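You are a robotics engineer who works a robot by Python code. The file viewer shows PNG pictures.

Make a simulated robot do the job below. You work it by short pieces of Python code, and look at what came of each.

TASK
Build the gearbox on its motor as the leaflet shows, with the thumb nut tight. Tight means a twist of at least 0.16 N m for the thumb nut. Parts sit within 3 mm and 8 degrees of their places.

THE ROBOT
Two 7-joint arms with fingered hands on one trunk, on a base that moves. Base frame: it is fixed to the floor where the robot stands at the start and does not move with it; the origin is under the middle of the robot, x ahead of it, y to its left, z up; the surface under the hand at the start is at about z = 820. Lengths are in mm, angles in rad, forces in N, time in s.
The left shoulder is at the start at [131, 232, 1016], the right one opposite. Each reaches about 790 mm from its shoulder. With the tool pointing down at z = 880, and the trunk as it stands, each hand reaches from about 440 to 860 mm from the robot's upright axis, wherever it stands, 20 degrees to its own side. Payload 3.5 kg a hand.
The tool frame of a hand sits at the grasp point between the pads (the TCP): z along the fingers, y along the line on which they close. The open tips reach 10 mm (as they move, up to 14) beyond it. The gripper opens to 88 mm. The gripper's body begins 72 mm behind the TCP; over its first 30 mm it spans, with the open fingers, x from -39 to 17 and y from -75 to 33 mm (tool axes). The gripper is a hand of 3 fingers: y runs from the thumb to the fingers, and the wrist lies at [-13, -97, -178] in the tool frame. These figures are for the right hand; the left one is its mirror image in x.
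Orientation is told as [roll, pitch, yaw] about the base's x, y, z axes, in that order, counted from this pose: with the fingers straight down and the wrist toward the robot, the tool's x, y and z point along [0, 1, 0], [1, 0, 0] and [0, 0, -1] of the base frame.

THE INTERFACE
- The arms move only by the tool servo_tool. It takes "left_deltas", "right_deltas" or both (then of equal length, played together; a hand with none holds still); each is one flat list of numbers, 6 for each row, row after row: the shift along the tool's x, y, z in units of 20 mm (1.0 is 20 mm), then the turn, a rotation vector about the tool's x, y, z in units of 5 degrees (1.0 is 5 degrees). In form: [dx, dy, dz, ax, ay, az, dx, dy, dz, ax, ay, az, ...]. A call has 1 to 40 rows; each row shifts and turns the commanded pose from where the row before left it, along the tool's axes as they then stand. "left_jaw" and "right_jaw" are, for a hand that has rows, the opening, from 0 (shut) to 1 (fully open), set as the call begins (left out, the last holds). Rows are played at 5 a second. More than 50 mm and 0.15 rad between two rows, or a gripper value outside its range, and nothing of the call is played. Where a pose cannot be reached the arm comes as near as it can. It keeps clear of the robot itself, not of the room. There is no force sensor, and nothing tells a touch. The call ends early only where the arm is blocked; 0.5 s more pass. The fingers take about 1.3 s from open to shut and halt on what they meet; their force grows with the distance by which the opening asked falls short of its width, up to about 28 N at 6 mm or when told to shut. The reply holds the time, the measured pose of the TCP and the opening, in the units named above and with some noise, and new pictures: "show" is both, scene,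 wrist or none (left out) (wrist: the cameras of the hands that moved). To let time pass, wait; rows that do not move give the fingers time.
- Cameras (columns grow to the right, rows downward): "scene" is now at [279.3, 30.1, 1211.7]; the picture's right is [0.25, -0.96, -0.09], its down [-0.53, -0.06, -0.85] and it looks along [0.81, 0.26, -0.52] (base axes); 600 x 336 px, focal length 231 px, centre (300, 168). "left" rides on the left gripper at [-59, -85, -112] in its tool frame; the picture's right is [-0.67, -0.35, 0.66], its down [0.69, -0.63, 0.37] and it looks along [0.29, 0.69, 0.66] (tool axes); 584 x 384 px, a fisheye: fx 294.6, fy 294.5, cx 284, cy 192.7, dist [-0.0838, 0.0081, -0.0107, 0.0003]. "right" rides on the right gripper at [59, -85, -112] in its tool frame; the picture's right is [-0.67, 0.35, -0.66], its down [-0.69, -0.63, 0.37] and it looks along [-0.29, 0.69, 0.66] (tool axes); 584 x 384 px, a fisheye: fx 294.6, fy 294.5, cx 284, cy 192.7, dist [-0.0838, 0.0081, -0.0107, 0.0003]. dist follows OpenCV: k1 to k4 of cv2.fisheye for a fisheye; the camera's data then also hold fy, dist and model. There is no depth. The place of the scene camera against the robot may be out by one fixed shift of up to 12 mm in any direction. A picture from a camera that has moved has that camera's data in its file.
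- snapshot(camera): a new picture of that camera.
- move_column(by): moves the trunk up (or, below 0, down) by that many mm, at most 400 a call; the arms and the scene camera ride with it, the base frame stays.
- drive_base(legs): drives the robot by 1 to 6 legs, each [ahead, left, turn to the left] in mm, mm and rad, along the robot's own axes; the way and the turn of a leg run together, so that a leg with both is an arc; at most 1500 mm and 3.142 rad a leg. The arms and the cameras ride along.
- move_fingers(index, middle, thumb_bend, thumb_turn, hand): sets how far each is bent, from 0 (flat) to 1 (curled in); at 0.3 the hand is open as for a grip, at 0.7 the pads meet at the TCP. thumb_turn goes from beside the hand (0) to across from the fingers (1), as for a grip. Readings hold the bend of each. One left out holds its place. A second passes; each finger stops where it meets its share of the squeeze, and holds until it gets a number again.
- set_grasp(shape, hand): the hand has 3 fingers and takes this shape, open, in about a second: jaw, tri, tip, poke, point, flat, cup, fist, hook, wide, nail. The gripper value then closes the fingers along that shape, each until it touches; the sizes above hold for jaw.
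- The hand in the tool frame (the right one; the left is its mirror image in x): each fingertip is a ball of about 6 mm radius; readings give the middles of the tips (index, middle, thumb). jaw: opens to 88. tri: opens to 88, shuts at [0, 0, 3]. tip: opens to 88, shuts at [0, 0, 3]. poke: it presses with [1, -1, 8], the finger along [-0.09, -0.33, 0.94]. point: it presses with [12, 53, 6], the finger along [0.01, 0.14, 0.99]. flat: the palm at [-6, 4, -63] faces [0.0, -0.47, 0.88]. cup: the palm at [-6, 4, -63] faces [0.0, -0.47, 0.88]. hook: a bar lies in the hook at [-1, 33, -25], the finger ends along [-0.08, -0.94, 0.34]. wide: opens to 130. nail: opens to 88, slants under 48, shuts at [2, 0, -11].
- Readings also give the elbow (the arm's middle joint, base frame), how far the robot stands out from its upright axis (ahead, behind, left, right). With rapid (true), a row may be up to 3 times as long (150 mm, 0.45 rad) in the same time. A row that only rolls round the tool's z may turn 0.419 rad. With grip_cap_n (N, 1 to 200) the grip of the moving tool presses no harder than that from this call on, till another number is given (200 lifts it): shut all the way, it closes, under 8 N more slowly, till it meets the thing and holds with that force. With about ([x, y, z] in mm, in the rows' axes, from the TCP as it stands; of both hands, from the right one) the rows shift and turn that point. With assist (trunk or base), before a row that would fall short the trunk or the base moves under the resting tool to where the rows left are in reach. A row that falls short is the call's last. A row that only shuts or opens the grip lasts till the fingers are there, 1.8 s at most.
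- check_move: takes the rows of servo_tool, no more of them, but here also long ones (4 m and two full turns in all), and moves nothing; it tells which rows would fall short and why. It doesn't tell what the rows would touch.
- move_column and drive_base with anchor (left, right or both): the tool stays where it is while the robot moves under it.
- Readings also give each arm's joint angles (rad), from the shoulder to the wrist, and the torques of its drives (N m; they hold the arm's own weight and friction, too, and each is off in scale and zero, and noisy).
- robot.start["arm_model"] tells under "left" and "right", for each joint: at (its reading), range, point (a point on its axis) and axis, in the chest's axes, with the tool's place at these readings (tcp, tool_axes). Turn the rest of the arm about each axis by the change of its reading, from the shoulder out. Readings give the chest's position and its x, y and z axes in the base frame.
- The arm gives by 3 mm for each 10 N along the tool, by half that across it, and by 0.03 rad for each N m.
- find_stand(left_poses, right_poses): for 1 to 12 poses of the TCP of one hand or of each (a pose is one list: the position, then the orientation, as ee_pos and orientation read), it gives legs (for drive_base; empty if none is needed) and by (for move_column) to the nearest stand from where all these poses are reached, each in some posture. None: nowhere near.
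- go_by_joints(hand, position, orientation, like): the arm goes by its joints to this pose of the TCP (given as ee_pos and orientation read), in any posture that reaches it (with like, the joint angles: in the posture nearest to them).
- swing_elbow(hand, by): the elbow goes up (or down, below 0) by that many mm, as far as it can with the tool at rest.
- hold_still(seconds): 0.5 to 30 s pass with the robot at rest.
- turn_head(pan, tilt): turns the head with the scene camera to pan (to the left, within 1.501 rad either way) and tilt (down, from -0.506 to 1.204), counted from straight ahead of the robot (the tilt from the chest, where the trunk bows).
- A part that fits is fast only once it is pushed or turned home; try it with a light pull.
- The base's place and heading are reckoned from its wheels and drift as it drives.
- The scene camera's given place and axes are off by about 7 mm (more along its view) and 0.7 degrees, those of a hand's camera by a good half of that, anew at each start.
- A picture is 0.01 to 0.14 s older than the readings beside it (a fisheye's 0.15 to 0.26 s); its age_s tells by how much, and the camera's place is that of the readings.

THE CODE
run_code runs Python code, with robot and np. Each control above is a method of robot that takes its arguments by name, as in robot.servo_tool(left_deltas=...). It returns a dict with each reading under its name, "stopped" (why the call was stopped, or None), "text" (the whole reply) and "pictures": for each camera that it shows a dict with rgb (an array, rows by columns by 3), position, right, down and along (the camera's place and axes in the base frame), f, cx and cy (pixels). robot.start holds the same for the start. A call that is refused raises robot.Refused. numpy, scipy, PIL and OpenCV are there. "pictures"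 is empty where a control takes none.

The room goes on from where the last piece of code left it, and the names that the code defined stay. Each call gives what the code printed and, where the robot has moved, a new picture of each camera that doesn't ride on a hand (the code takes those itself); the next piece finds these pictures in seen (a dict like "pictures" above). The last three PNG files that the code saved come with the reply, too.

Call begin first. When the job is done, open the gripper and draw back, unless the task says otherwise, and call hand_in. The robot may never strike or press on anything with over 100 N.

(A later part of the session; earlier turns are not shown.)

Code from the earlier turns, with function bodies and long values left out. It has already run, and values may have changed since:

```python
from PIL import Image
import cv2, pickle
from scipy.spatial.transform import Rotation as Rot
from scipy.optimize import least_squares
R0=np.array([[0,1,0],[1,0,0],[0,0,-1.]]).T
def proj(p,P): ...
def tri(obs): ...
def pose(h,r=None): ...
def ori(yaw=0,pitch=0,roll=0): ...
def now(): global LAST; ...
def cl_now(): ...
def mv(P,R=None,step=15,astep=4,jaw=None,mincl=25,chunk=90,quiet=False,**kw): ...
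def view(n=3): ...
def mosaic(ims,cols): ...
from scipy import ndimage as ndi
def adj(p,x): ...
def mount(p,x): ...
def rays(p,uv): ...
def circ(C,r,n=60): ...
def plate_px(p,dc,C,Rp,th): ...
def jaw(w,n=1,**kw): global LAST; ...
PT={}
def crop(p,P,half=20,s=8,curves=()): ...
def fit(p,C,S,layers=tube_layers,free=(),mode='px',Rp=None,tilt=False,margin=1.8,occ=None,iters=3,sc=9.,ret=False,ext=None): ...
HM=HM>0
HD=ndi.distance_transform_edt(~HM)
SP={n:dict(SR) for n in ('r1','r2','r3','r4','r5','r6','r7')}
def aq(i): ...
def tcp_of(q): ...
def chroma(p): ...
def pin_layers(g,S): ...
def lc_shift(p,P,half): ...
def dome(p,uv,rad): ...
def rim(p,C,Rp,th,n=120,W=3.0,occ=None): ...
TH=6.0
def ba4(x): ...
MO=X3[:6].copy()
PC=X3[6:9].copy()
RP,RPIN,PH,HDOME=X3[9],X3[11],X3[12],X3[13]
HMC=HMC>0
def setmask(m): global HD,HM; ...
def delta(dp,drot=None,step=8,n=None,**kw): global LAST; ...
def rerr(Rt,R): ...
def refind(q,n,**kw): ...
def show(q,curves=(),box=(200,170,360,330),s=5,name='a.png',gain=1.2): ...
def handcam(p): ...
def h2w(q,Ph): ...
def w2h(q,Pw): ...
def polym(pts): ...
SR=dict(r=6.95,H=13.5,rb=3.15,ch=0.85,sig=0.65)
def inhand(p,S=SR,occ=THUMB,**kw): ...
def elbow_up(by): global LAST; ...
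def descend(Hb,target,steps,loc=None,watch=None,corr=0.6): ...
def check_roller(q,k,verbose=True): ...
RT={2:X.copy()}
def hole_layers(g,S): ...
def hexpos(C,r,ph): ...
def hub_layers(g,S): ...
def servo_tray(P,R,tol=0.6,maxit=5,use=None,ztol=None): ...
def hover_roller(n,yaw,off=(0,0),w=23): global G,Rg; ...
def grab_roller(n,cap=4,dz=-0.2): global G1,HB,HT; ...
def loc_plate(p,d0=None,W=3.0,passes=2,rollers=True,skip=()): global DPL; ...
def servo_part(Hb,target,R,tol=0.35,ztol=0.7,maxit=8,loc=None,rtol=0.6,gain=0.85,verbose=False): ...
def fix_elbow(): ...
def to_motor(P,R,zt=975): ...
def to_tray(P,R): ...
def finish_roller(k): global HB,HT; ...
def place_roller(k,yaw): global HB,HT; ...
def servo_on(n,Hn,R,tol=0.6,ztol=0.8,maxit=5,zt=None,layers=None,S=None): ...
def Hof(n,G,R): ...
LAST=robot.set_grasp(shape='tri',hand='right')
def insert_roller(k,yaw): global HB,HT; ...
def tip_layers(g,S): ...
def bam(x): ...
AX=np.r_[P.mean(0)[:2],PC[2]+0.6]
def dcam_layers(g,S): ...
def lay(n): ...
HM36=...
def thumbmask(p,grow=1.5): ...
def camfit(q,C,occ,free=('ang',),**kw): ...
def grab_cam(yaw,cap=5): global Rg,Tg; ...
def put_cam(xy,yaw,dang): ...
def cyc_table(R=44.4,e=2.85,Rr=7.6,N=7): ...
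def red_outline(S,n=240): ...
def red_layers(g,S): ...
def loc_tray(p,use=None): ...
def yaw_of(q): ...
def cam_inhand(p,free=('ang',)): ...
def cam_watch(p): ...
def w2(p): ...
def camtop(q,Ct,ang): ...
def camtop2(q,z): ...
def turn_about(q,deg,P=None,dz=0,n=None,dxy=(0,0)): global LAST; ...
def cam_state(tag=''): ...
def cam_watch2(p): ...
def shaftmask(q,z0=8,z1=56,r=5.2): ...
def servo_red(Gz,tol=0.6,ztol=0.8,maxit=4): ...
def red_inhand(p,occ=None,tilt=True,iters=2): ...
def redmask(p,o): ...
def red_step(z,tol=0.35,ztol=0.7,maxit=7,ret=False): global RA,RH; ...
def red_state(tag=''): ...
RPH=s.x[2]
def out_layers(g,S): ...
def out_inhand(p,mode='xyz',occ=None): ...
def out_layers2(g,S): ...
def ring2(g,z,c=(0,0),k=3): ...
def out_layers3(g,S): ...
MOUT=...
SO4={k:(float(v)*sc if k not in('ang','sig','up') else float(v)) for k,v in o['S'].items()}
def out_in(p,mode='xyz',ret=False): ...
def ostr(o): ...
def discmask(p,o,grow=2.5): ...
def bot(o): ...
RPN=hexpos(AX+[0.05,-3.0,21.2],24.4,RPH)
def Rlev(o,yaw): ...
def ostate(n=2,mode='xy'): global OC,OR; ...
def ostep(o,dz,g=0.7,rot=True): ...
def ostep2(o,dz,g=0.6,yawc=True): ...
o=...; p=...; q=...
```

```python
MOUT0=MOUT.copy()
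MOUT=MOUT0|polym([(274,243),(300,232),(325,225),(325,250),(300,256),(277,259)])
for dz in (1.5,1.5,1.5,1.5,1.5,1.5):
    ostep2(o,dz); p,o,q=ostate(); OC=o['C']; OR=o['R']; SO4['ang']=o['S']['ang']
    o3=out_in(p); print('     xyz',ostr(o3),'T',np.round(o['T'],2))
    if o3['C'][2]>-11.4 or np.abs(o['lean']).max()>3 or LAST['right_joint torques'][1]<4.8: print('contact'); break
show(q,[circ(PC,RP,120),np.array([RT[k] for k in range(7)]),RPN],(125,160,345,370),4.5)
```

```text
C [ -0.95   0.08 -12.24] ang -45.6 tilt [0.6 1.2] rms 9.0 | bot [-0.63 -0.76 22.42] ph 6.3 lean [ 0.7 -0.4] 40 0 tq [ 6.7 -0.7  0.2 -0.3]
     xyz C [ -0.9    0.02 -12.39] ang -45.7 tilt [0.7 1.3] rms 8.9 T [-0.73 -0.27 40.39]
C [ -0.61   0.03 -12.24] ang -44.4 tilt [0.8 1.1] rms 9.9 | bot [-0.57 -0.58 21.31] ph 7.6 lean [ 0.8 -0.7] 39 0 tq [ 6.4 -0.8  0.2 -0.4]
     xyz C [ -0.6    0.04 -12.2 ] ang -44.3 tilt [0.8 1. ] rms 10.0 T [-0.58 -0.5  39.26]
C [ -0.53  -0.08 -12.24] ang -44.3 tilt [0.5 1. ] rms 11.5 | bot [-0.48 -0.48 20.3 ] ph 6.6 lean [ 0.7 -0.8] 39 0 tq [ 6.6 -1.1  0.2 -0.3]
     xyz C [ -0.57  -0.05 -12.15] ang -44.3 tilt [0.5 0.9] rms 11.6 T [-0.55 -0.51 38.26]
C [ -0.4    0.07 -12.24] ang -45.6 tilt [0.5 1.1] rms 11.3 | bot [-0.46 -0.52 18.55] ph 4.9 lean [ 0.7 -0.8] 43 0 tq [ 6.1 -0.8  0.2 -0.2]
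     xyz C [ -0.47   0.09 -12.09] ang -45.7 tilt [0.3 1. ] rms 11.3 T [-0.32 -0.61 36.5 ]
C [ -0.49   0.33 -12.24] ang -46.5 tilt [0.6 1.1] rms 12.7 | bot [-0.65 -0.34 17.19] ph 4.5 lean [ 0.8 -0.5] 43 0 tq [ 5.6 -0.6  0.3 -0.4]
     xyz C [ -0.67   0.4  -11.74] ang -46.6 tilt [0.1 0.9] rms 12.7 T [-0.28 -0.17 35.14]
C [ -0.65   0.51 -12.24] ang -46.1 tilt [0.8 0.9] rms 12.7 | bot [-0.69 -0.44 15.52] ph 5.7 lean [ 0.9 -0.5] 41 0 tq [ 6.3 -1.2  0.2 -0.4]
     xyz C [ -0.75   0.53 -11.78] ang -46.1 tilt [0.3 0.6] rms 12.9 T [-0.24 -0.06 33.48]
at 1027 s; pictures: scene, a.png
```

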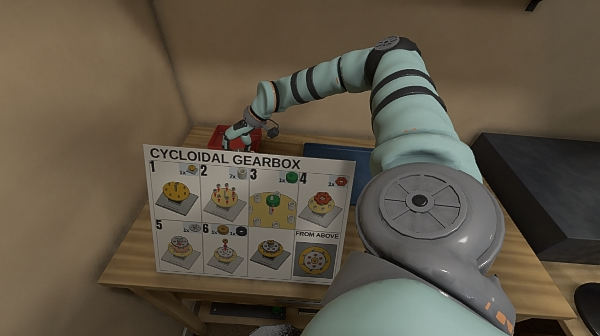

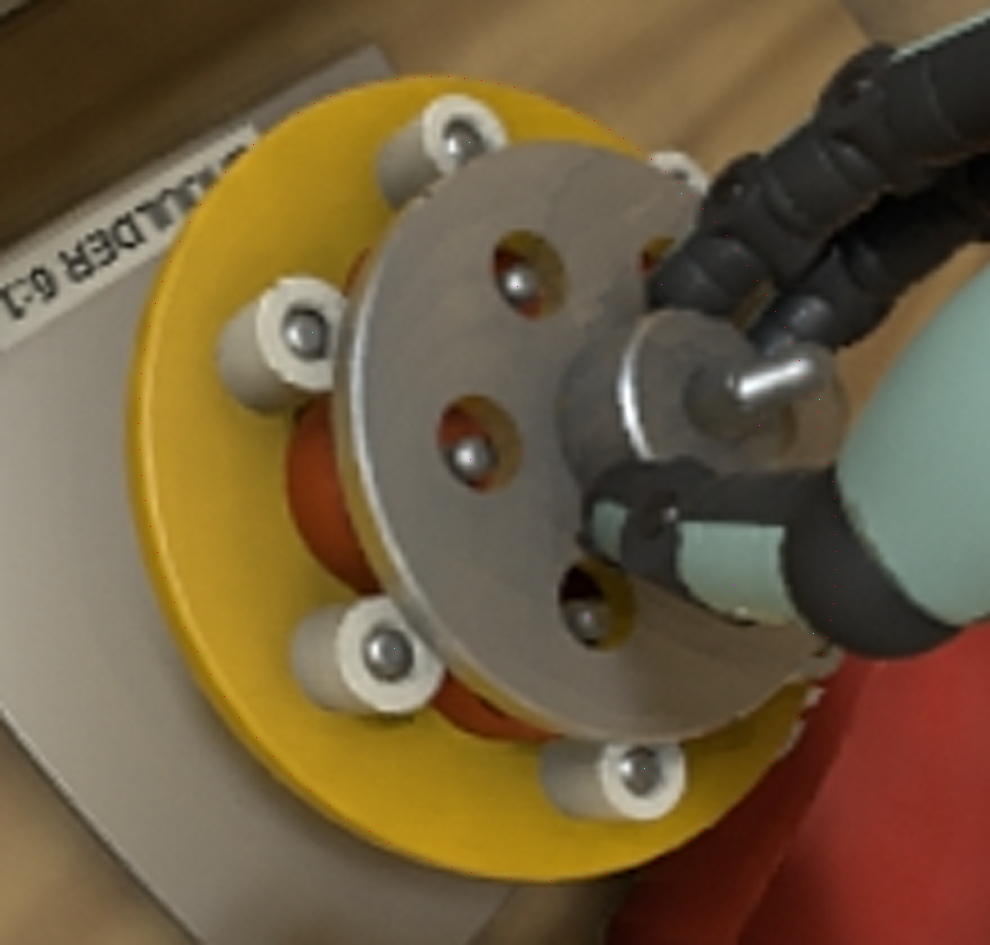

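```python
for dz in (1.2,1.2,1.0):
    ostep2(o,dz,yawc=False); p,o,q=ostate(); 
    o3=out_in(p); print('     xyz',ostr(o3),'T',np.round(o['T'],2), 'tcp read',pose('right',LAST)[0]-AX)
    if o3['C'][2]>-11.0 or np.abs(o['lean']).max()>3 or LAST['right_joint torques'][1]<4.9: print('contact'); break
show(q,[circ(PC,RP,120),np.array([RT[k] for k in range(7)]),RPN],(125,160,345,370),4.5)
```

```text
C [ -0.62   0.54 -12.24] ang -45.6 tilt [1.2 1. ] rms 13.0 | bot [-0.74 -0.29 15.22] ph 6.3 lean [ 1.3 -0.4] 43 0 tq [ 5.6 -0.7  0.2 -0.1]
     xyz C [ -0.92   0.62 -11.34] ang -45.8 tilt [0.3 0.7] rms 13.1 T [-0.23  0.06 33.17] tcp read [-0.906  0.151 34.379]
C [ -0.27   0.31 -12.24] ang -45.3 tilt [2.5 1.3] rms 14.1 | bot [-0.97  0.2  13.83] ph 7.0 lean [2.4 0.1] 40 0 tq [5.  0.3 0.2 0.2]
     xyz C [ -1.44   0.8  -10.16] ang -46.0 tilt [1.  1.8] rms 14.2 T [-0.42  0.14 31.77] tcp read [ 0.094  0.651 32.179]
contact
at 1029 s; pictures: scene, a.png
```

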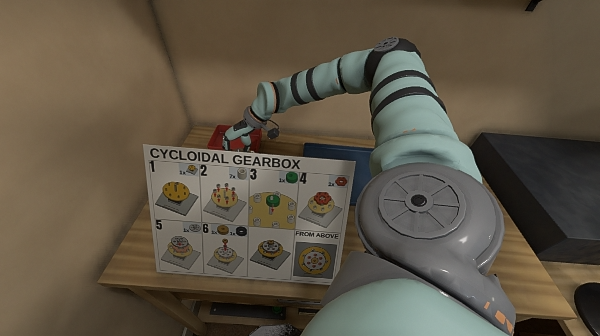

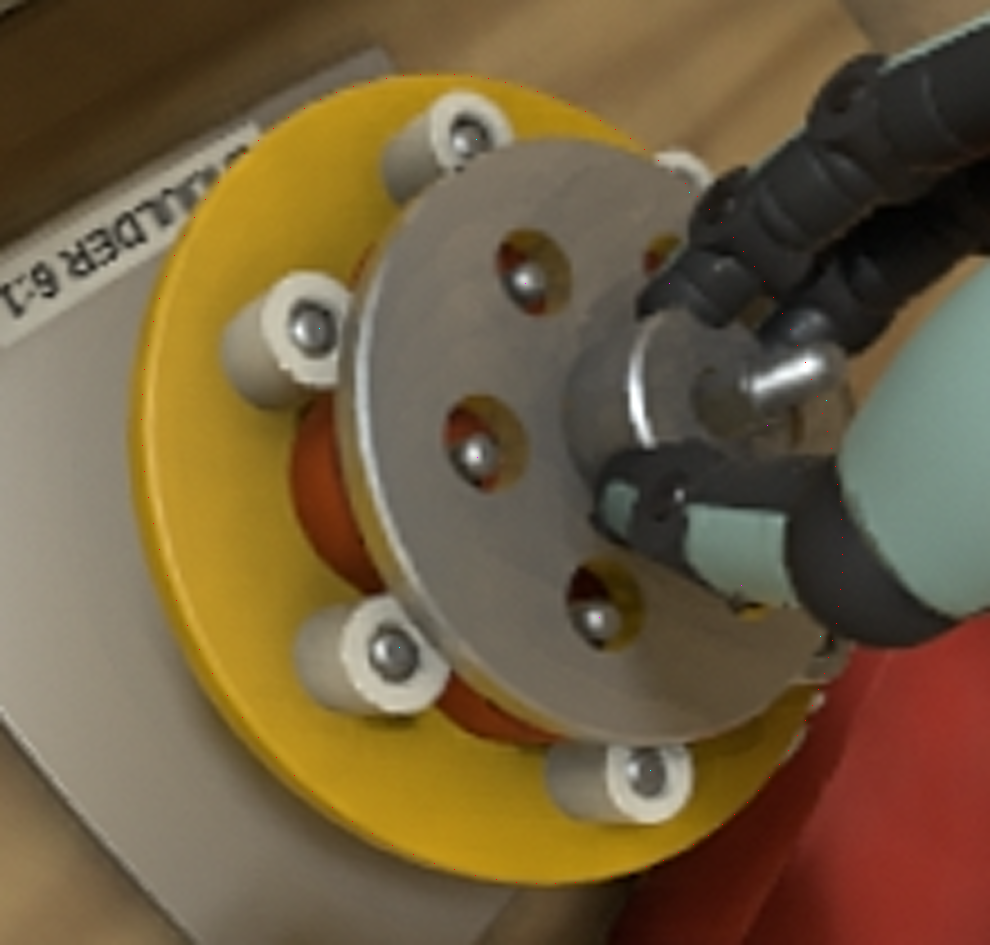

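```python
delta([0,0,1.0],step=1.5); print(jaw(40,4,grip_cap_n=5)); 
delta([0,0,8],step=3); delta([0,0,32],step=8)
p=view(4); setmask(HM36|HMC); 
Image.fromarray(np.clip(p['rgb']*1.2,0,255).astype(np.uint8)).resize((1168,768),Image.BICUBIC).save('a.png')
```

```text
39.9
at 1037 s; pictures: scene, a.png
```

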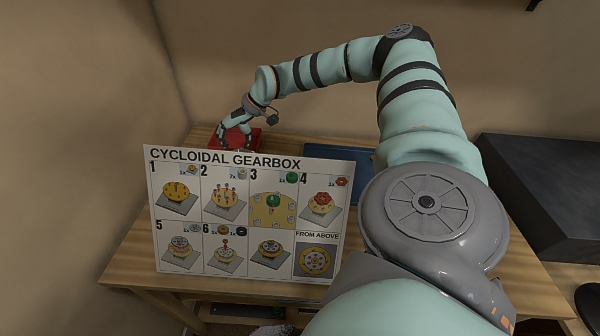

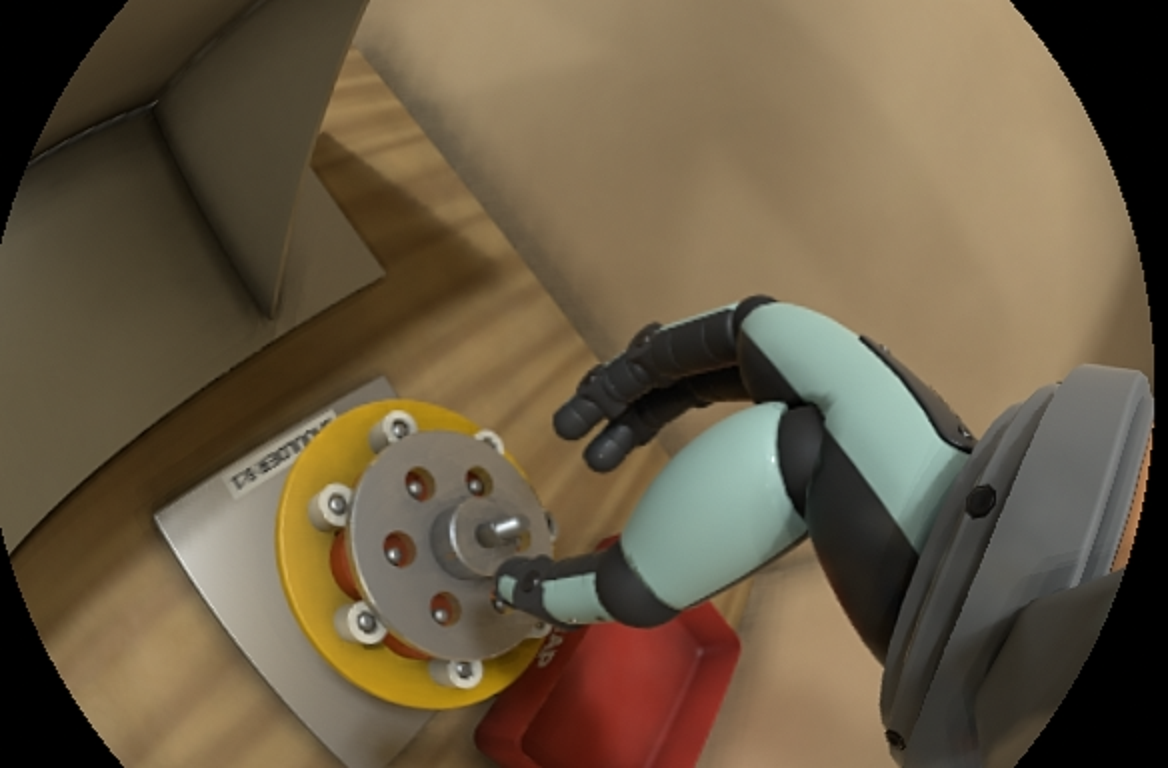

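```python
def cylmask(q,C,r,z0,z1):
    m=np.zeros((384,584),np.uint8); pts=proj(q,np.vstack([circ(np.array(C)+[0,0,z0],r,36),circ(np.array(C)+[0,0,z1],r,36)]))
    cv2.fillConvexPoly(m,cv2.convexHull(np.round(pts).astype(np.int32)),1); return m>0
print(RP,TH)
VS=[]
for yw,off in ((112,(-14,10)),(145,(-18,0)),(97,(-10,14))):
    R=ori(yw); offw=Rot.from_euler('z',yw,degrees=True).apply([22,-2,0])
    mv(AX+offw+[0,0,72],R,quiet=True); print(cl_now(),np.round(LAST['right_joint angles'],2)); VS.append(view(5))
mosaic([show(p,[],(130,170,330,370),3,None) for p in VS],3).save('a.png')
```

```text
60.16897649704736 6.0
(77, 'cam') [ 1.46  1.44 -1.74  1.5  -0.98  0.71  2.09]
(89, 'upper') [ 1.4   1.31 -1.62  1.24 -0.95  1.25  1.29]
(56, 'cam') [ 1.6   1.46 -1.93  1.61 -1.15  0.49  2.62]
at 1050 s; pictures: scene, a.png
```

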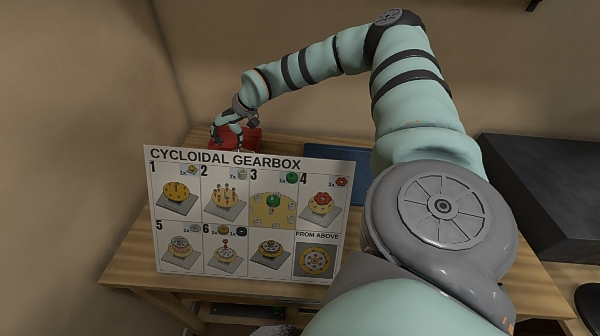

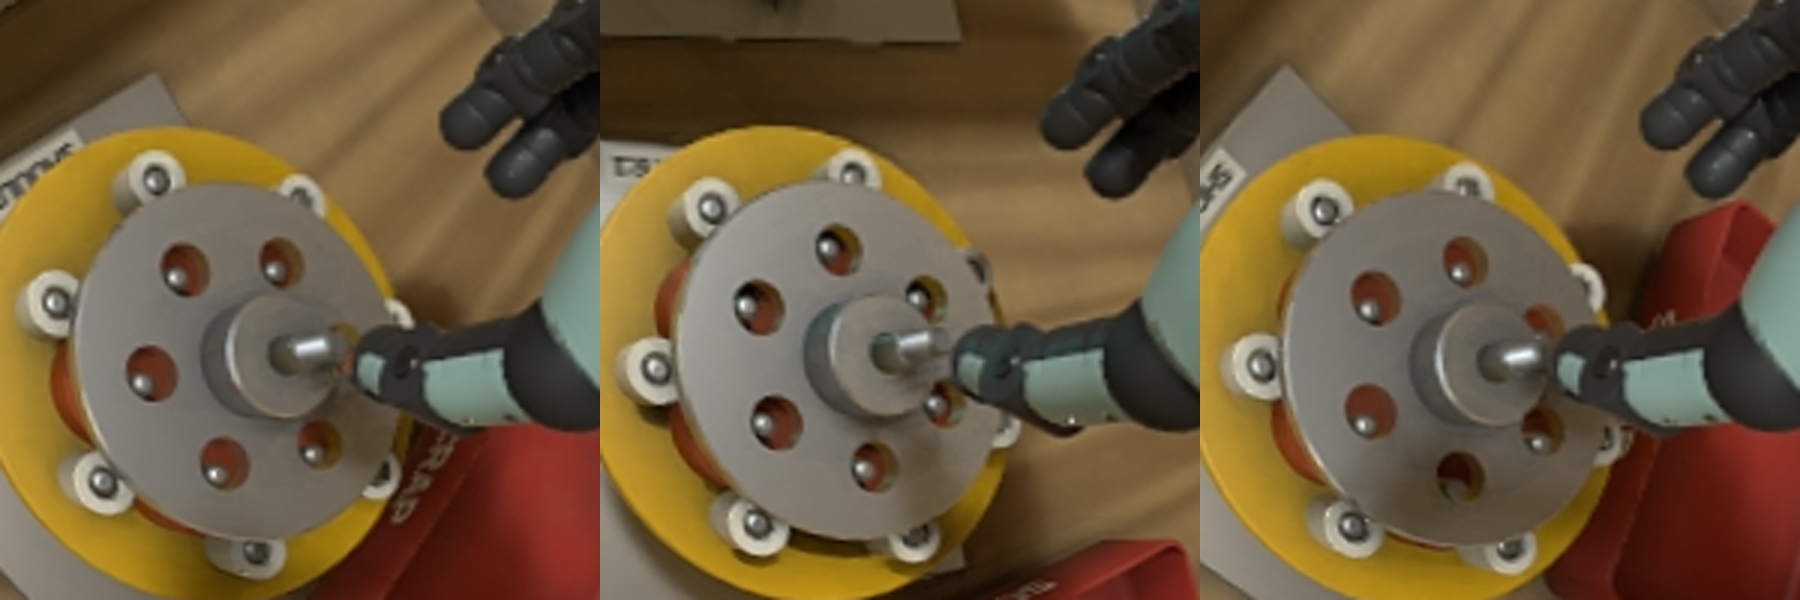

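```python
def loc_top(p,d0=None,W=3.0,passes=2):
    q0=mount(p,MO); d=np.zeros(6) if d0 is None else np.array(d0)
    for ps in range(passes):
        q=adj(q0,d); dm=cylmask(q,AX,41.8,14,22)|cylmask(q,AX,14,21,56); e=rim(q,PC,RP,TH,occ=HM|dm,W=W if ps==0 else 2.0,n=120); dc=rays(q,e); P3=[];uvs=[]
        if ps>0:
          for k in range(7):
            Pk=RT[k]; u,v=proj(q,Pk)
            if not(14<u<570 and 14<v<370) or HD[int(v),int(u)]<11 or ndi.distance_transform_edt(~dm)[int(v),int(u)]<1.5: continue
            o=fit(q,Pk,SR,occ=HM|dm,iters=2)
            if o and o['rms']<14 and np.linalg.norm(o['uv']-[u,v])<4: P3.append(Pk); uvs.append(o['uv'])
        P3=np.array(P3).reshape(-1,3); uvs=np.array(uvs).reshape(-1,2)
        def f(d):
            k=adj(q0,d); return np.r_[plate_px(k,dc,PC,RP,0)/0.3,((proj(k,P3)-uvs)/0.5).ravel(),d/np.array([4,4,1.0,.12,.12,1.0])]
        s=least_squares(f,d,loss='cauchy',f_scale=1.5); d=s.x
    q=adj(q0,d); q['d']=d; q['nrim']=len(e); q['nob']=len(P3); q['err']=float(np.median(np.abs(s.fun[:len(e)]))*0.3) if len(e) else 9; q['perr']=np.abs(proj(q,P3)-uvs).max() if len(P3) else 9; q['rimpts']=e
    return q
HM40=polym([(244,282),(255,274),(275,274),(296,272),(310,255),(335,215),(420,190),(584,180),(584,384),(330,384),(325,318),(290,316),(255,305),(244,297)])|polym([(273,210),(285,185),(320,158),(380,140),(500,180),(500,220),(335,215),(305,240),(288,238),(285,224),(275,222)])
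setmask(HM40)
QS=[loc_top(p) for p in VS]; obs=[]; OS=[]
for q in QS:
    print(q['nrim'],q['nob'],round(q['err'],2),round(q['perr'],2),np.round(q['d'],2))
    o=fit(q,AX+[0,0,21.3],dict(SO4,ang=6.),out_layers3,mode='xyz',free=('ang',),occ=HM40|shaftmask(q,35,56),tilt=True,iters=3,margin=1.5,ret=True); OS.append(o)
    print('  ',np.round(o['C']-AX,2),o['S']['ang'],np.round(np.degrees(Rot.from_matrix(o['R']).as_rotvec()),2),o['rms'])
X,r=tri([(q,*proj(q,o['C'])) for q,o in zip(QS,OS)]); print('disc top',X-AX,r)
X,r=tri([(q,*proj(q,o['C']+o['R']@[0,0,SO4['hh']])) for q,o in zip(QS,OS)]); print('hub top',X-AX,r)
mosaic([crop(q,AX+[0,0,42],30,10,[circ(AX+[0,0,35.5],4,16),circ(AX+[0,0,43],4,16),circ(AX+[0,0,54],3,16)]) for q in QS],3).save('a.png')
```

```text
47 4 0.09 0.53 [-0.    0.39 -0.63 -0.04  0.01 -0.14]
   [-0.1  -1.64 22.78] 5.22631236829403 [ 0.03 -1.12  0.  ] 15.81597686411387
41 3 0.09 0.71 [ 0.29  1.28  0.87 -0.02  0.03 -0.15]
   [ 0.83 -2.42 24.06] 4.992688104689437 [-0.33 -1.44 -0.01] 18.043542384666566
38 3 0.07 0.3 [-1.05  0.46  0.12  0.    0.04 -0.22]
   [ 0.17  0.3  19.49] 6.723351825988078 [2.21 0.75 0.01] 13.459335139615026
disc top [ 0.426  0.304 19.124] [array([-0.1, -0.4]), array([0.1, 0.1]), array([0. , 0.3])]
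hub top [ 0.063 -0.501 34.707] [array([-0.1, -0. ]), array([-0.3, -0. ]), array([ 0.4, -0.2])]
at 1050 s; pictures: a.png
```

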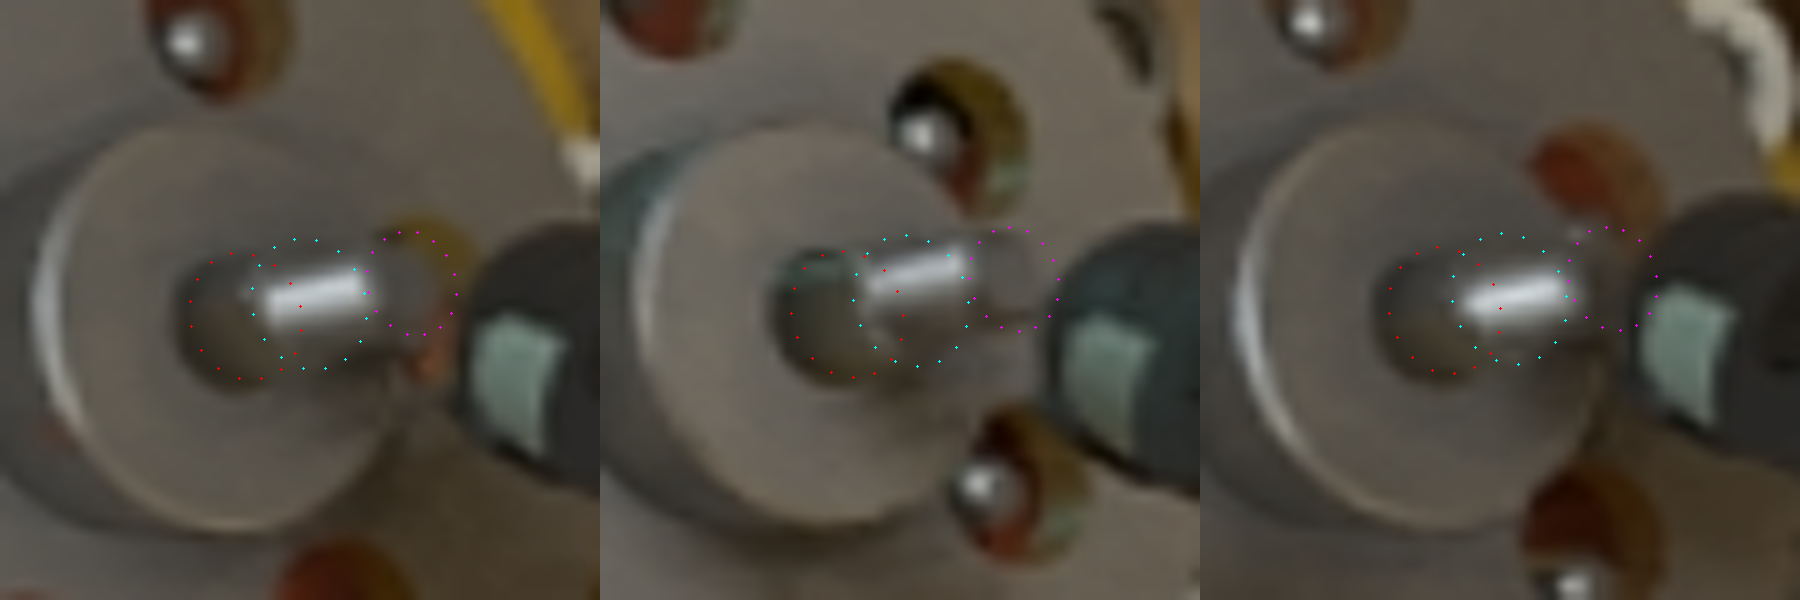

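```python
print(SP['ring'],SP['nut'],PT['ring'],PT['nut'])
HUBZ=34.7
mv(AX+[0,10,82],ori(108),quiet=True)
to_tray(PT['ring']+[0,18,45],ori(95))
p=view(4); Image.fromarray(np.clip(p['rgb']*1.3,0,255).astype(np.uint8)).resize((1168,768),Image.BICUBIC).save('a.png')
```

```text
{'r': np.float64(8.88154605333223), 'H': np.float64(6.952804846521271), 'rb': np.float64(4.434161634564797), 'ch': 0, 'thru': 1, 'sig': 0.65} {'r': np.float64(12.4637610569513), 'H': np.float64(1.943547267029349), 'rb': np.float64(3.001691878574208), 'ch': 0, 'sig': 0.65} [656.209  90.773 831.831] [847.847 -28.146 838.805]
at [655.3 108.5 877.7] err [-0.9 -0.3  0.9] [-0.29 -0.03  0.4 ] q [ 0.98  2.   -1.94  1.86  0.13  0.43  0.93] cl (94, 'cam') s 282.0
at 1066 s; pictures: scene, a.png
```

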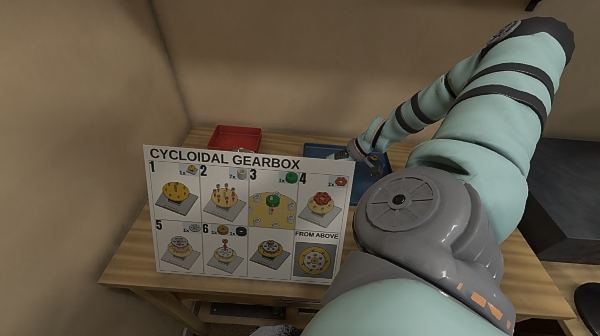

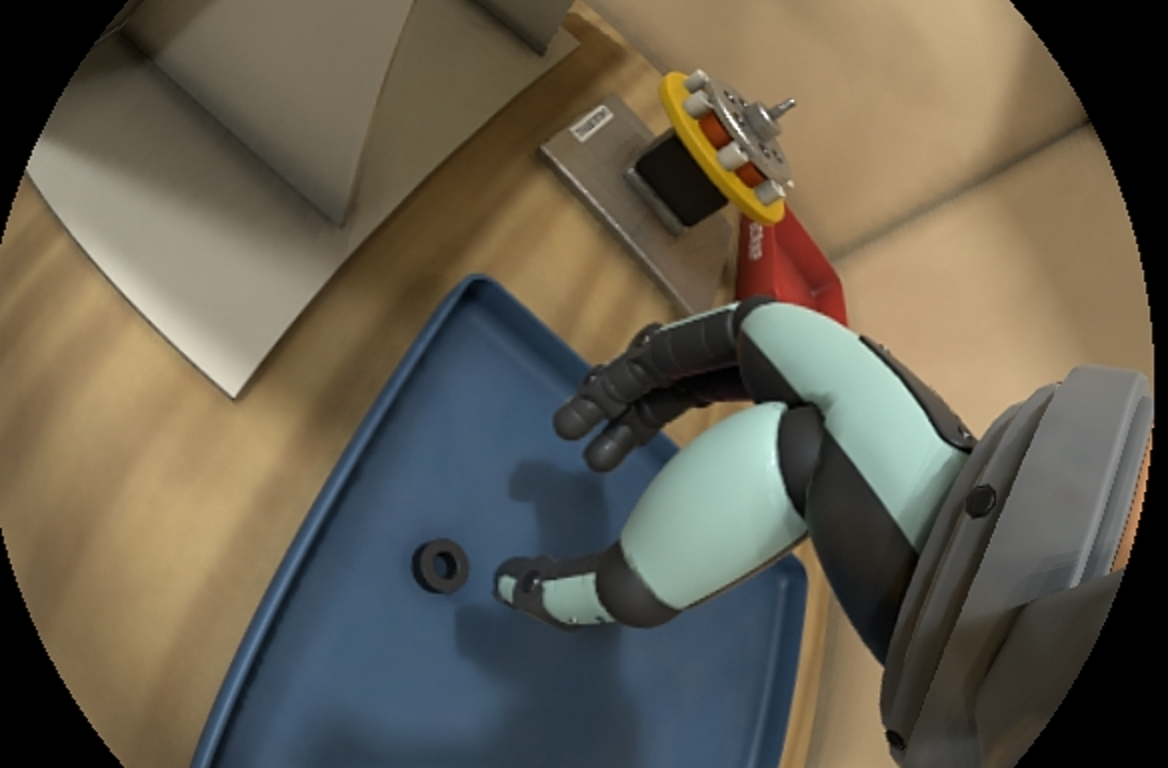

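```python
def tipsavg(n=6):
    T=[]
    for i in range(n): now(); T.append(LAST['right_fingertips'])
    return np.round(np.mean(T,0),1).tolist()
for w in (30,22,14):
    jaw(w,2); print(w,LAST['right_gripper_width'],tipsavg())
jaw(30,2); setmask(HMC|HM36)
RS=[]
for yw,off in ((95,[-2,-12,22]),(72,[0,-14,22]),(112,[4,-14,22])):
    mv(PT['ring']+Rot.from_euler('z',yw,degrees=True).apply([8,-12,0])+[0,0,24],ori(yw),quiet=True); p=view(5); q=mount(p,MO); RS.append(q)
    o=fit(q,PT['ring'],SP['ring'],mode='xy',free=('r','H','rb'),occ=HM,ret=True); q['o']=o; print(np.round(o['C']-PT['ring'],2),{k:round(float(v),2) for k,v in o['S'].items()},o['rms'],cl_now())
X,r=tri([(q,*q['o']['uv']) for q in RS]); print(X,r)
mosaic([np.clip(crop(q,PT['ring'],30,10)*2.2,0,255) for q in RS],3).save('a.png')
```

```text
30 30.5 [[6.9, 20.7, 3.2], [-6.9, 22.0, 3.5], [-0.2, -21.2, 2.1]]
22 21.6 [[6.8, 17.4, 3.7], [-7.1, 17.9, 4.6], [0.1, -17.6, 1.5]]
14 16.4 [[7.4, 13.0, 2.5], [-6.3, 13.1, 2.6], [0.5, -14.3, 1.6]]
[-0.47 -1.68  0.  ] {'r': 8.69, 'H': 6.81, 'rb': 4.4, 'ch': 0.0, 'thru': 1.0, 'sig': 0.65} 3.076140495075843 (105, 'fing')
[-1.76 -0.42  0.  ] {'r': 8.66, 'H': 6.76, 'rb': 4.45, 'ch': 0.0, 'thru': 1.0, 'sig': 0.65} 2.655091554538141 (77, 'cam')
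[-0.44 -0.3   0.  ] {'r': 8.76, 'H': 6.97, 'rb': 4.42, 'ch': 0.0, 'thru': 1.0, 'sig': 0.65} 3.31335859675544 (88, 'fing')
[656.209  91.453 829.209] [array([ 0.2, -1.4]), array([0.5, 0.3]), array([-0.8,  0.8])]
at 1093 s; pictures: scene, a.png
```

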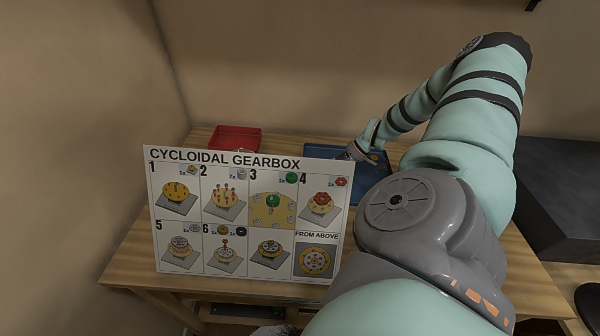

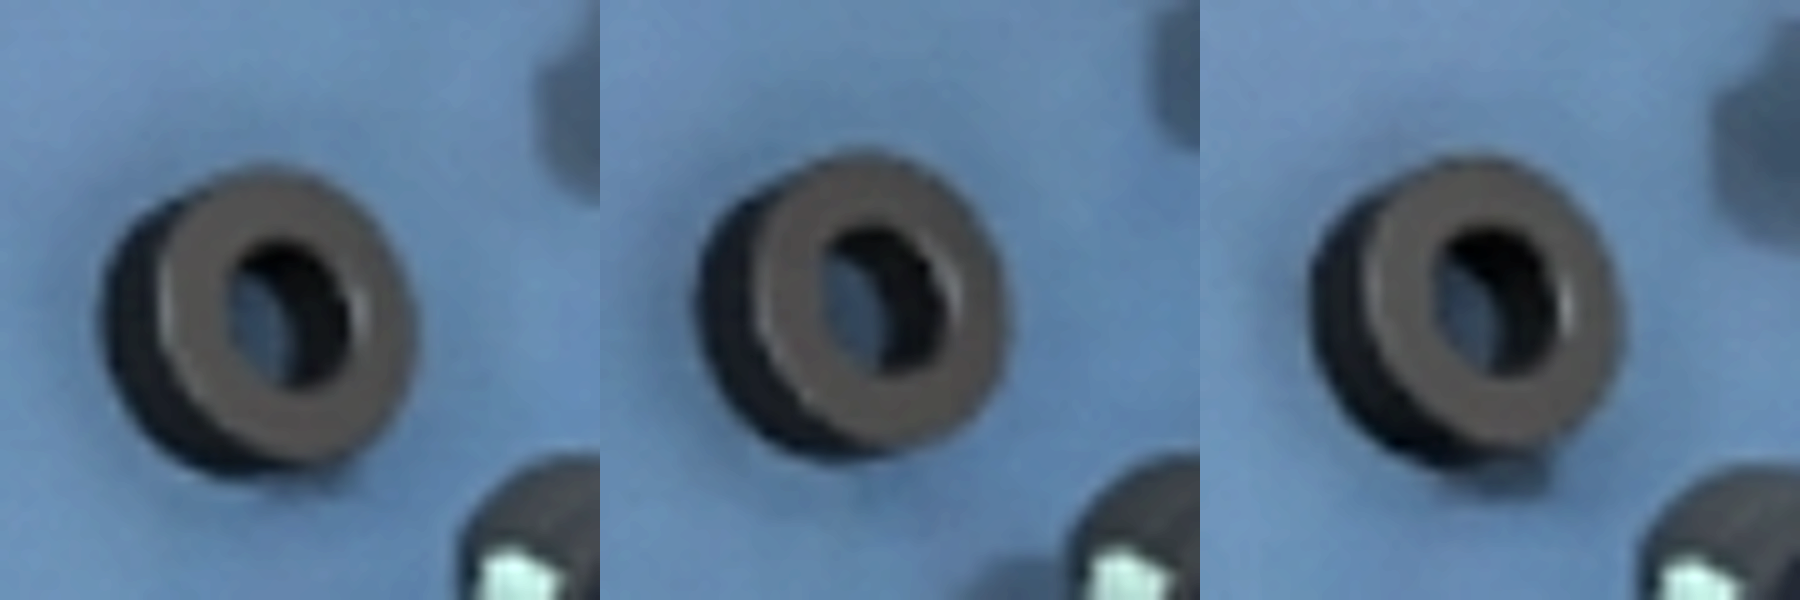

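```python
SRG=dict(SP['ring'],r=8.8,H=6.9,rb=4.45)
def Rh(yaw,ty=0,tx=0): return Rot.from_euler('z',yaw,degrees=True).as_matrix()@Rot.from_rotvec(np.radians([tx,ty,0])).as_matrix()@R0
RR=Rh(95,-2.7)
mv(PT['ring']+[-0.8,-0.5,12],RR,step=6)
def ringsee(n=3,mode='xy'):
    p=view(n); q=mount(p,MO); o=fit(q,PT['ring'],SRG,mode=mode,occ=HM,iters=3); o3=fit(q,o['C'],SRG,mode='xyz',occ=HM,iters=2)
    print('tcp',np.round(p['tcp'],1),'ring-hand xy',np.round(w2h(q,o['C']),2),'xyz',np.round(w2h(q,o3['C']),2),'rms %.1f'%o3['rms'],'tq',np.round(LAST['right_joint torques'],1)[[0,1,3,4,5]],'tipz',np.round(p['tips'][:,2],1)); return p,q,o,o3
p,q,o,o3=ringsee()
show(dict(q,rgb=q['rgb']*1.7),[circ(o['C'],8.8,30)],(220,190,340,310),7)
```

```text
at [654.5  89.8 843.5] err [-0.9 -0.5 -0.3] [-0.08 -0.52  0.03] q [ 0.83  1.91 -1.94  1.78  0.55  0.55  0.43] cl (93, 'fing') s 282.0
tcp [654.6  89.9 843.4] ring-hand xy [  1.84  -0.6  -12.54] xyz [  1.29  -0.26 -11.72] rms 2.9 tq [ 3.1 10.4 -0.7  0.1  0.4] tipz [3.1 3.1 1.7]
at 1097 s; pictures: scene, a.png
```

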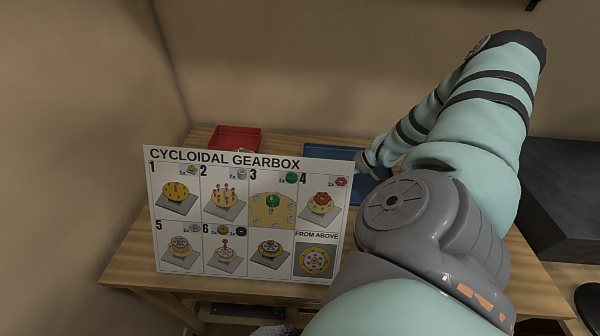

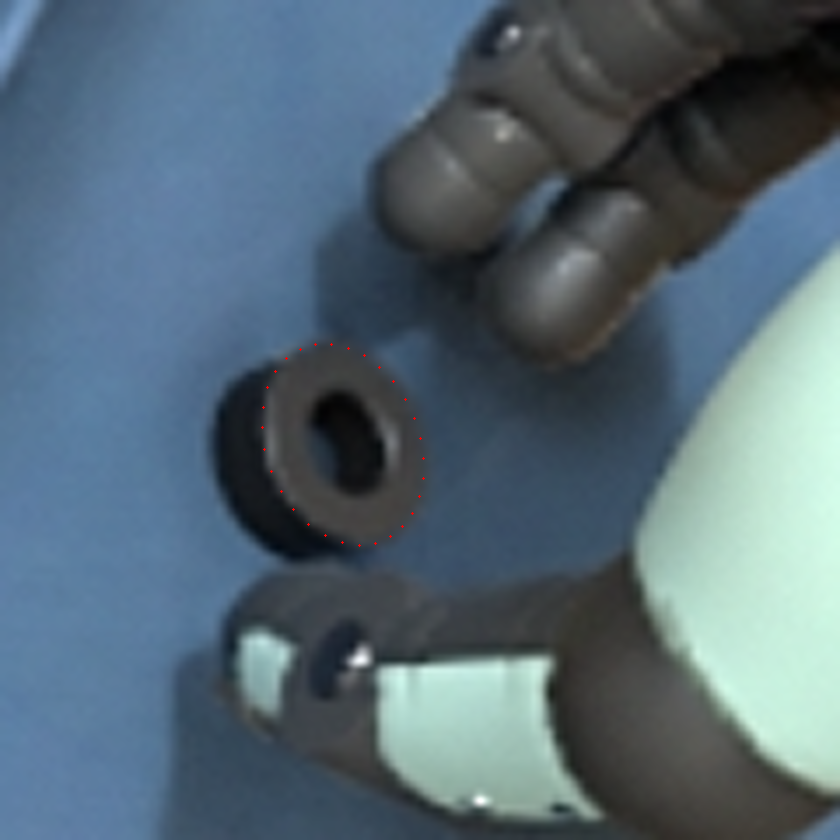

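```python
def cen(q,o,tgt=(0.2,0.4),g=0.7):
    h=w2h(q,o['C']); return (tcp_of(q)[1]@R0.T@np.r_[h[:2]-tgt,0])[:2]*g
for dz in (3,3,1.5,1.2,1.0):
    e=cen(q,o); delta([e[0],e[1],-dz],step=1.5); p,q,o,o3=ringsee()
show(dict(q,rgb=q['rgb']*1.7),[circ(o['C'],8.8,30)],(220,190,340,310),7)
```

```text
tcp [654.8  90.5 840.1] ring-hand xy [-0.01  0.36 -7.88] xyz [-0.76  0.84 -6.8 ] rms 2.0 tq [ 3.6 11.  -0.7  0.1  0.4] tipz [3.1 3.1 1.7]
tcp [654.6  90.5 835.9] ring-hand xy [ 0.51  0.08 -5.46] xyz [-1.88  1.63 -2.1 ] rms 2.8 tq [ 3.6 11.  -0.7  0.   0.4] tipz [3.1 3.1 1.7]
tcp [656.8  90.3 835.6] ring-hand xy [ 0.55  0.42 -4.57] xyz [-0.67  1.2  -2.88] rms 2.5 tq [ 3.5 10.6 -0.4  0.1  0.4] tipz [3.1 3.1 1.7]
tcp [656.4  89.7 835.5] ring-hand xy [ 0.47 -0.05 -4.15] xyz [-3.09  2.29  0.79] rms 2.1 tq [ 3.4 10.4 -0.1 -0.1  0.2] tipz [3.1 3.1 2.8]
tcp [655.3  90.1 835.5] ring-hand xy [ 0.04  0.3  -2.63] xyz [-1.75  1.49 -0.14] rms 2.0 tq [ 3.1 10.  -0.4 -0.1  0.1] tipz [3.1 3.1 2.8]
at 1108 s; pictures: scene, a.png
```

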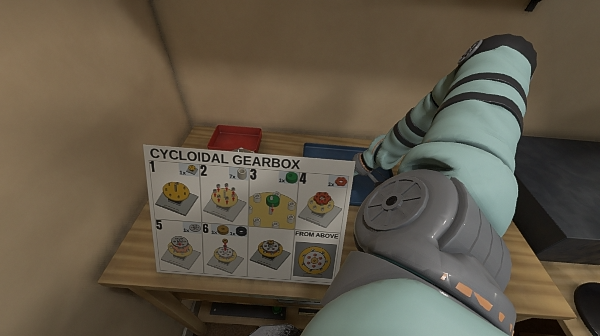

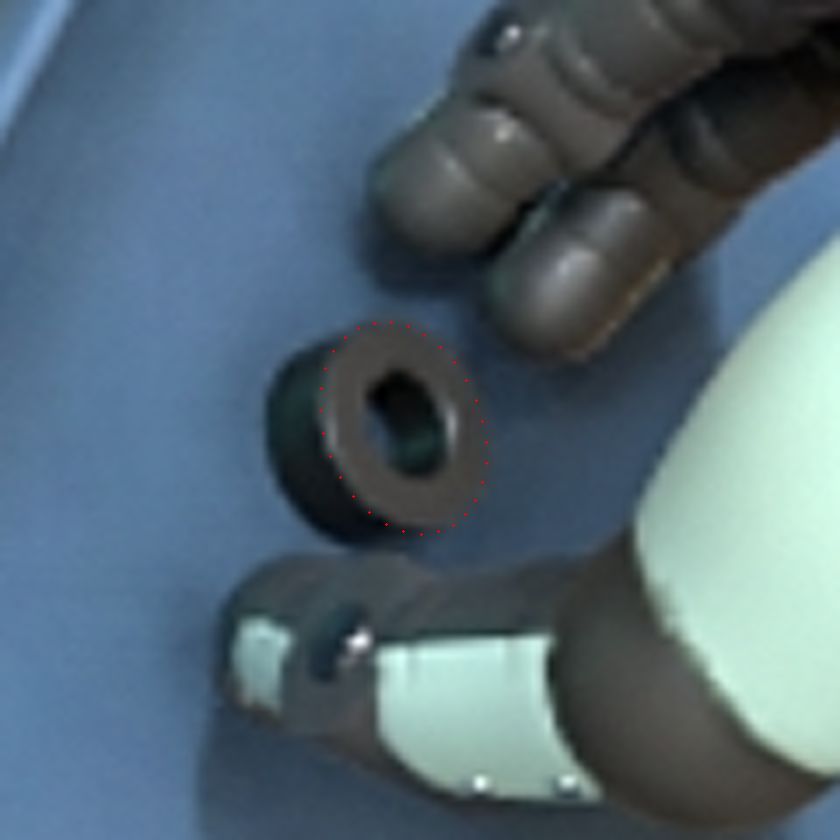

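```python
delta([0,0,1.0],step=1.5); p,q,o,o3=ringsee()
print(jaw(0,8,grip_cap_n=4),tipsavg(3)); p=view(3); a=show(dict(p,rgb=p['rgb']*1.7),[],(220,190,340,310),6,None)
delta([0,0,6],step=2); delta([0,0,10],step=5); p=view(4); print(p['w'],tipsavg(3)); b=show(dict(p,rgb=p['rgb']*1.7),[],(220,190,340,310),6,None)
mosaic([a,b],2).save('a.png')
```

```text
tcp [656.5  90.3 835.3] ring-hand xy [ 0.37  0.57 -3.49] xyz [-3.17  2.87  1.44] rms 2.2 tq [ 2.8 10.5 -0.9  0.   0.1] tipz [3.1 3.1 2.8]
9.3 [[8.9, 9.9, 4.2], [-7.6, 10.1, 3.3], [-0.8, -13.4, 3.1]]
9.0 [[6.9, 9.4, 3.3], [-7.6, 9.9, 3.3], [-0.7, -14.0, 2.7]]
at 1122 s; pictures: scene, a.png
```

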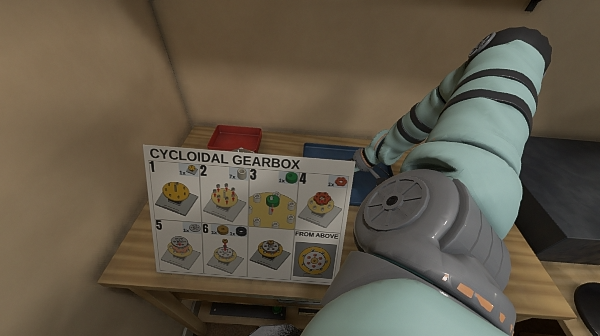

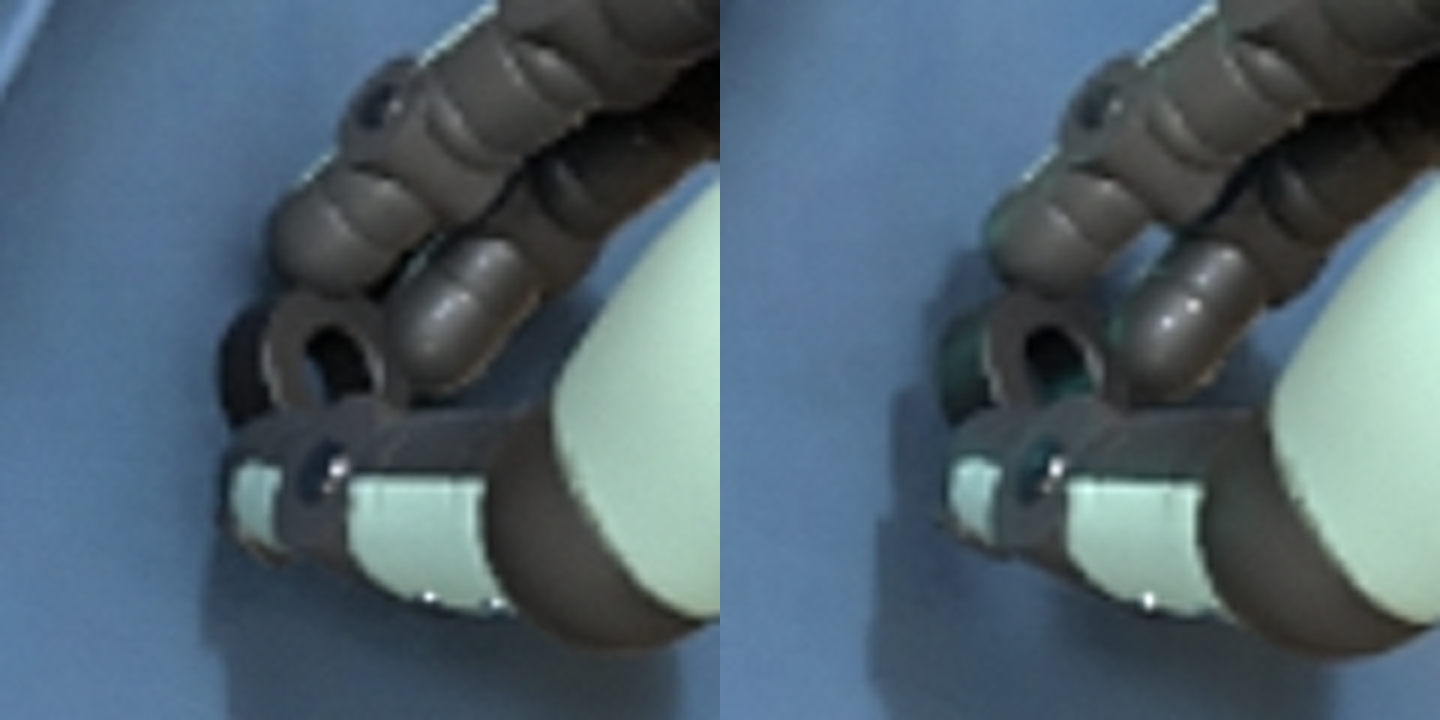

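```python
def cpoly(pts,u0=220,v0=190,s=6,dx=0): return polym([(u0+(x-dx)/s-0.5,v0+y/s-0.5) for x,y in pts])
HMR=cpoly([(935,500),(945,425),(985,405),(1050,400),(1065,390),(1100,388),(1125,398),(1275,400),(1440,150),(1440,720),(940,600)],dx=720)|cpoly([(980,240),(1010,170),(1200,0),(1440,0),(1440,200),(1240,350),(1180,402),(1130,395),(1100,350),(1105,305),(1085,300),(1050,303),(1000,285)],dx=720)
def circum(t):
    t=np.array(t); A=2*(t[1:,:2]-t[0,:2]); b=(t[1:,:2]**2).sum(1)-(t[0,:2]**2).sum(); c=np.linalg.solve(A,b); return c[::-1],np.linalg.norm(t[0,:2]-c)
p=view(6); hc=handcam(p); print(circum(tipsavg(6)))
Rr0=Rot.from_rotvec(np.radians([0,2.7,0])).as_matrix()
for z in (-1.5,-2.5,-3.5):
    o=fit(hc,[-0.8,0,z],SRG,mode='xy',occ=HMR,Rp=Rr0,tilt=True,iters=3,ret=True); print(z,np.round(o['C'],2),np.round(np.degrees(Rot.from_matrix(o['R']).as_rotvec()),1),o['rms'])
    o=fit(hc,[-0.8,0,z],SRG,mode='xy',occ=HMR,Rp=Rr0,iters=3,ret=True); print(z,np.round(o['C'],2),o['rms'])
mosaic([cv2.resize(np.clip(x*2.2,0,255),None,fx=10,fy=10,interpolation=cv2.INTER_NEAREST) for x in (o['img'],o['syn'])],2).save('a.png')
```

```text
(array([-1.227,  0.607]), np.float64(12.613016125166157))
-1.5 [-1.17  0.9  -1.5 ] [-7.3  0.1 -0.1] 4.31667021679377
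-1.5 [-1.18  0.94 -1.5 ] 4.578425108958012
-2.5 [-0.45  0.37 -2.5 ] [-7.7 -0.9 -0.1] 4.317198946374906
-2.5 [-0.35  0.38 -2.5 ] 4.589865138420288
-3.5 [-1.05  0.86 -3.5 ] [5.5 2.3 0.1] 3.729737732514051
-3.5 [-0.88  0.64 -3.5 ] 4.178767999282001
at 1128 s; pictures: scene, a.png
```

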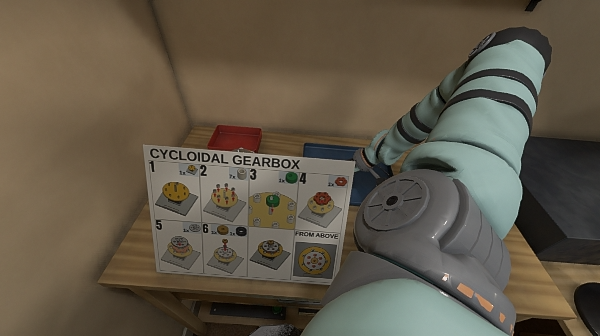

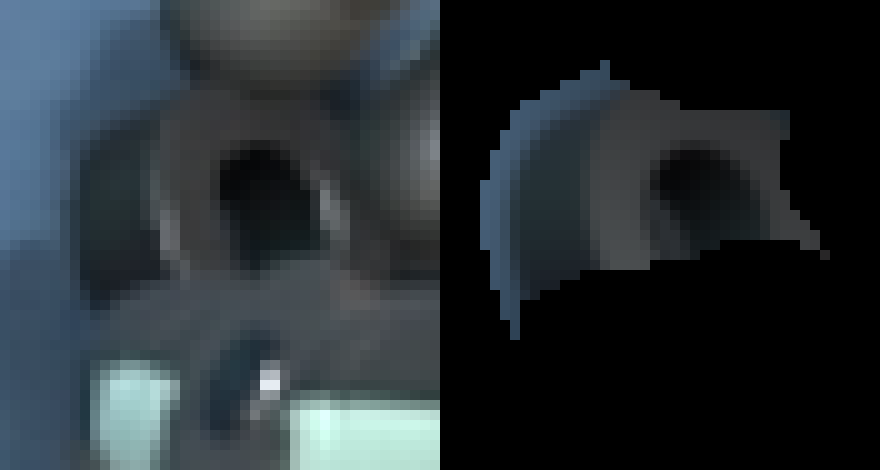

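```python
RC=np.array([-0.9,0.6,-2.7]); RR=Rh(112,-2.7)
to_motor(AX+[0,0,76],RR,zt=980)
p=view(5); setmask(HMR|HMC|cylmask(handcam(p),RC,10,-7.5,0.5)); q=loc_top(p); print(q['nrim'],q['nob'],q['err'],q['perr'],np.round(q['d'],2),p['w'],circum(tipsavg(4)))
o=fit(handcam(p),RC,SRG,mode='xy',occ=HMR,Rp=Rr0,iters=3,ret=True); print(np.round(o['C'],2),o['rms'])
show(dict(q,rgb=q['rgb']*1.3),[circ(AX+[0,0,54],3,16),circ(AX+[0,0,HUBZ],13,40),circ(h2w(q,o['C']),8.8,30)],(210,200,330,320),8)
```

```text
at [626.4 385.9 971.1] err [ 1.4 -0.8  0.8] [ 0.14 -0.07 -0.34] q [ 1.29  1.52 -1.54  1.56 -1.    0.72  2.05] cl (81, 'cam') s 282.0
42 4 0.07327888015500064 0.6423978008576228 [-0.73  0.69 -1.31 -0.03  0.01 -0.22] 0.1 (array([ 3.303, -0.042]), np.float64(7.710792415333398))
[ 1.82  2.43 -2.7 ] 14.976398786527602
at 1146 s; pictures: scene, a.png
```

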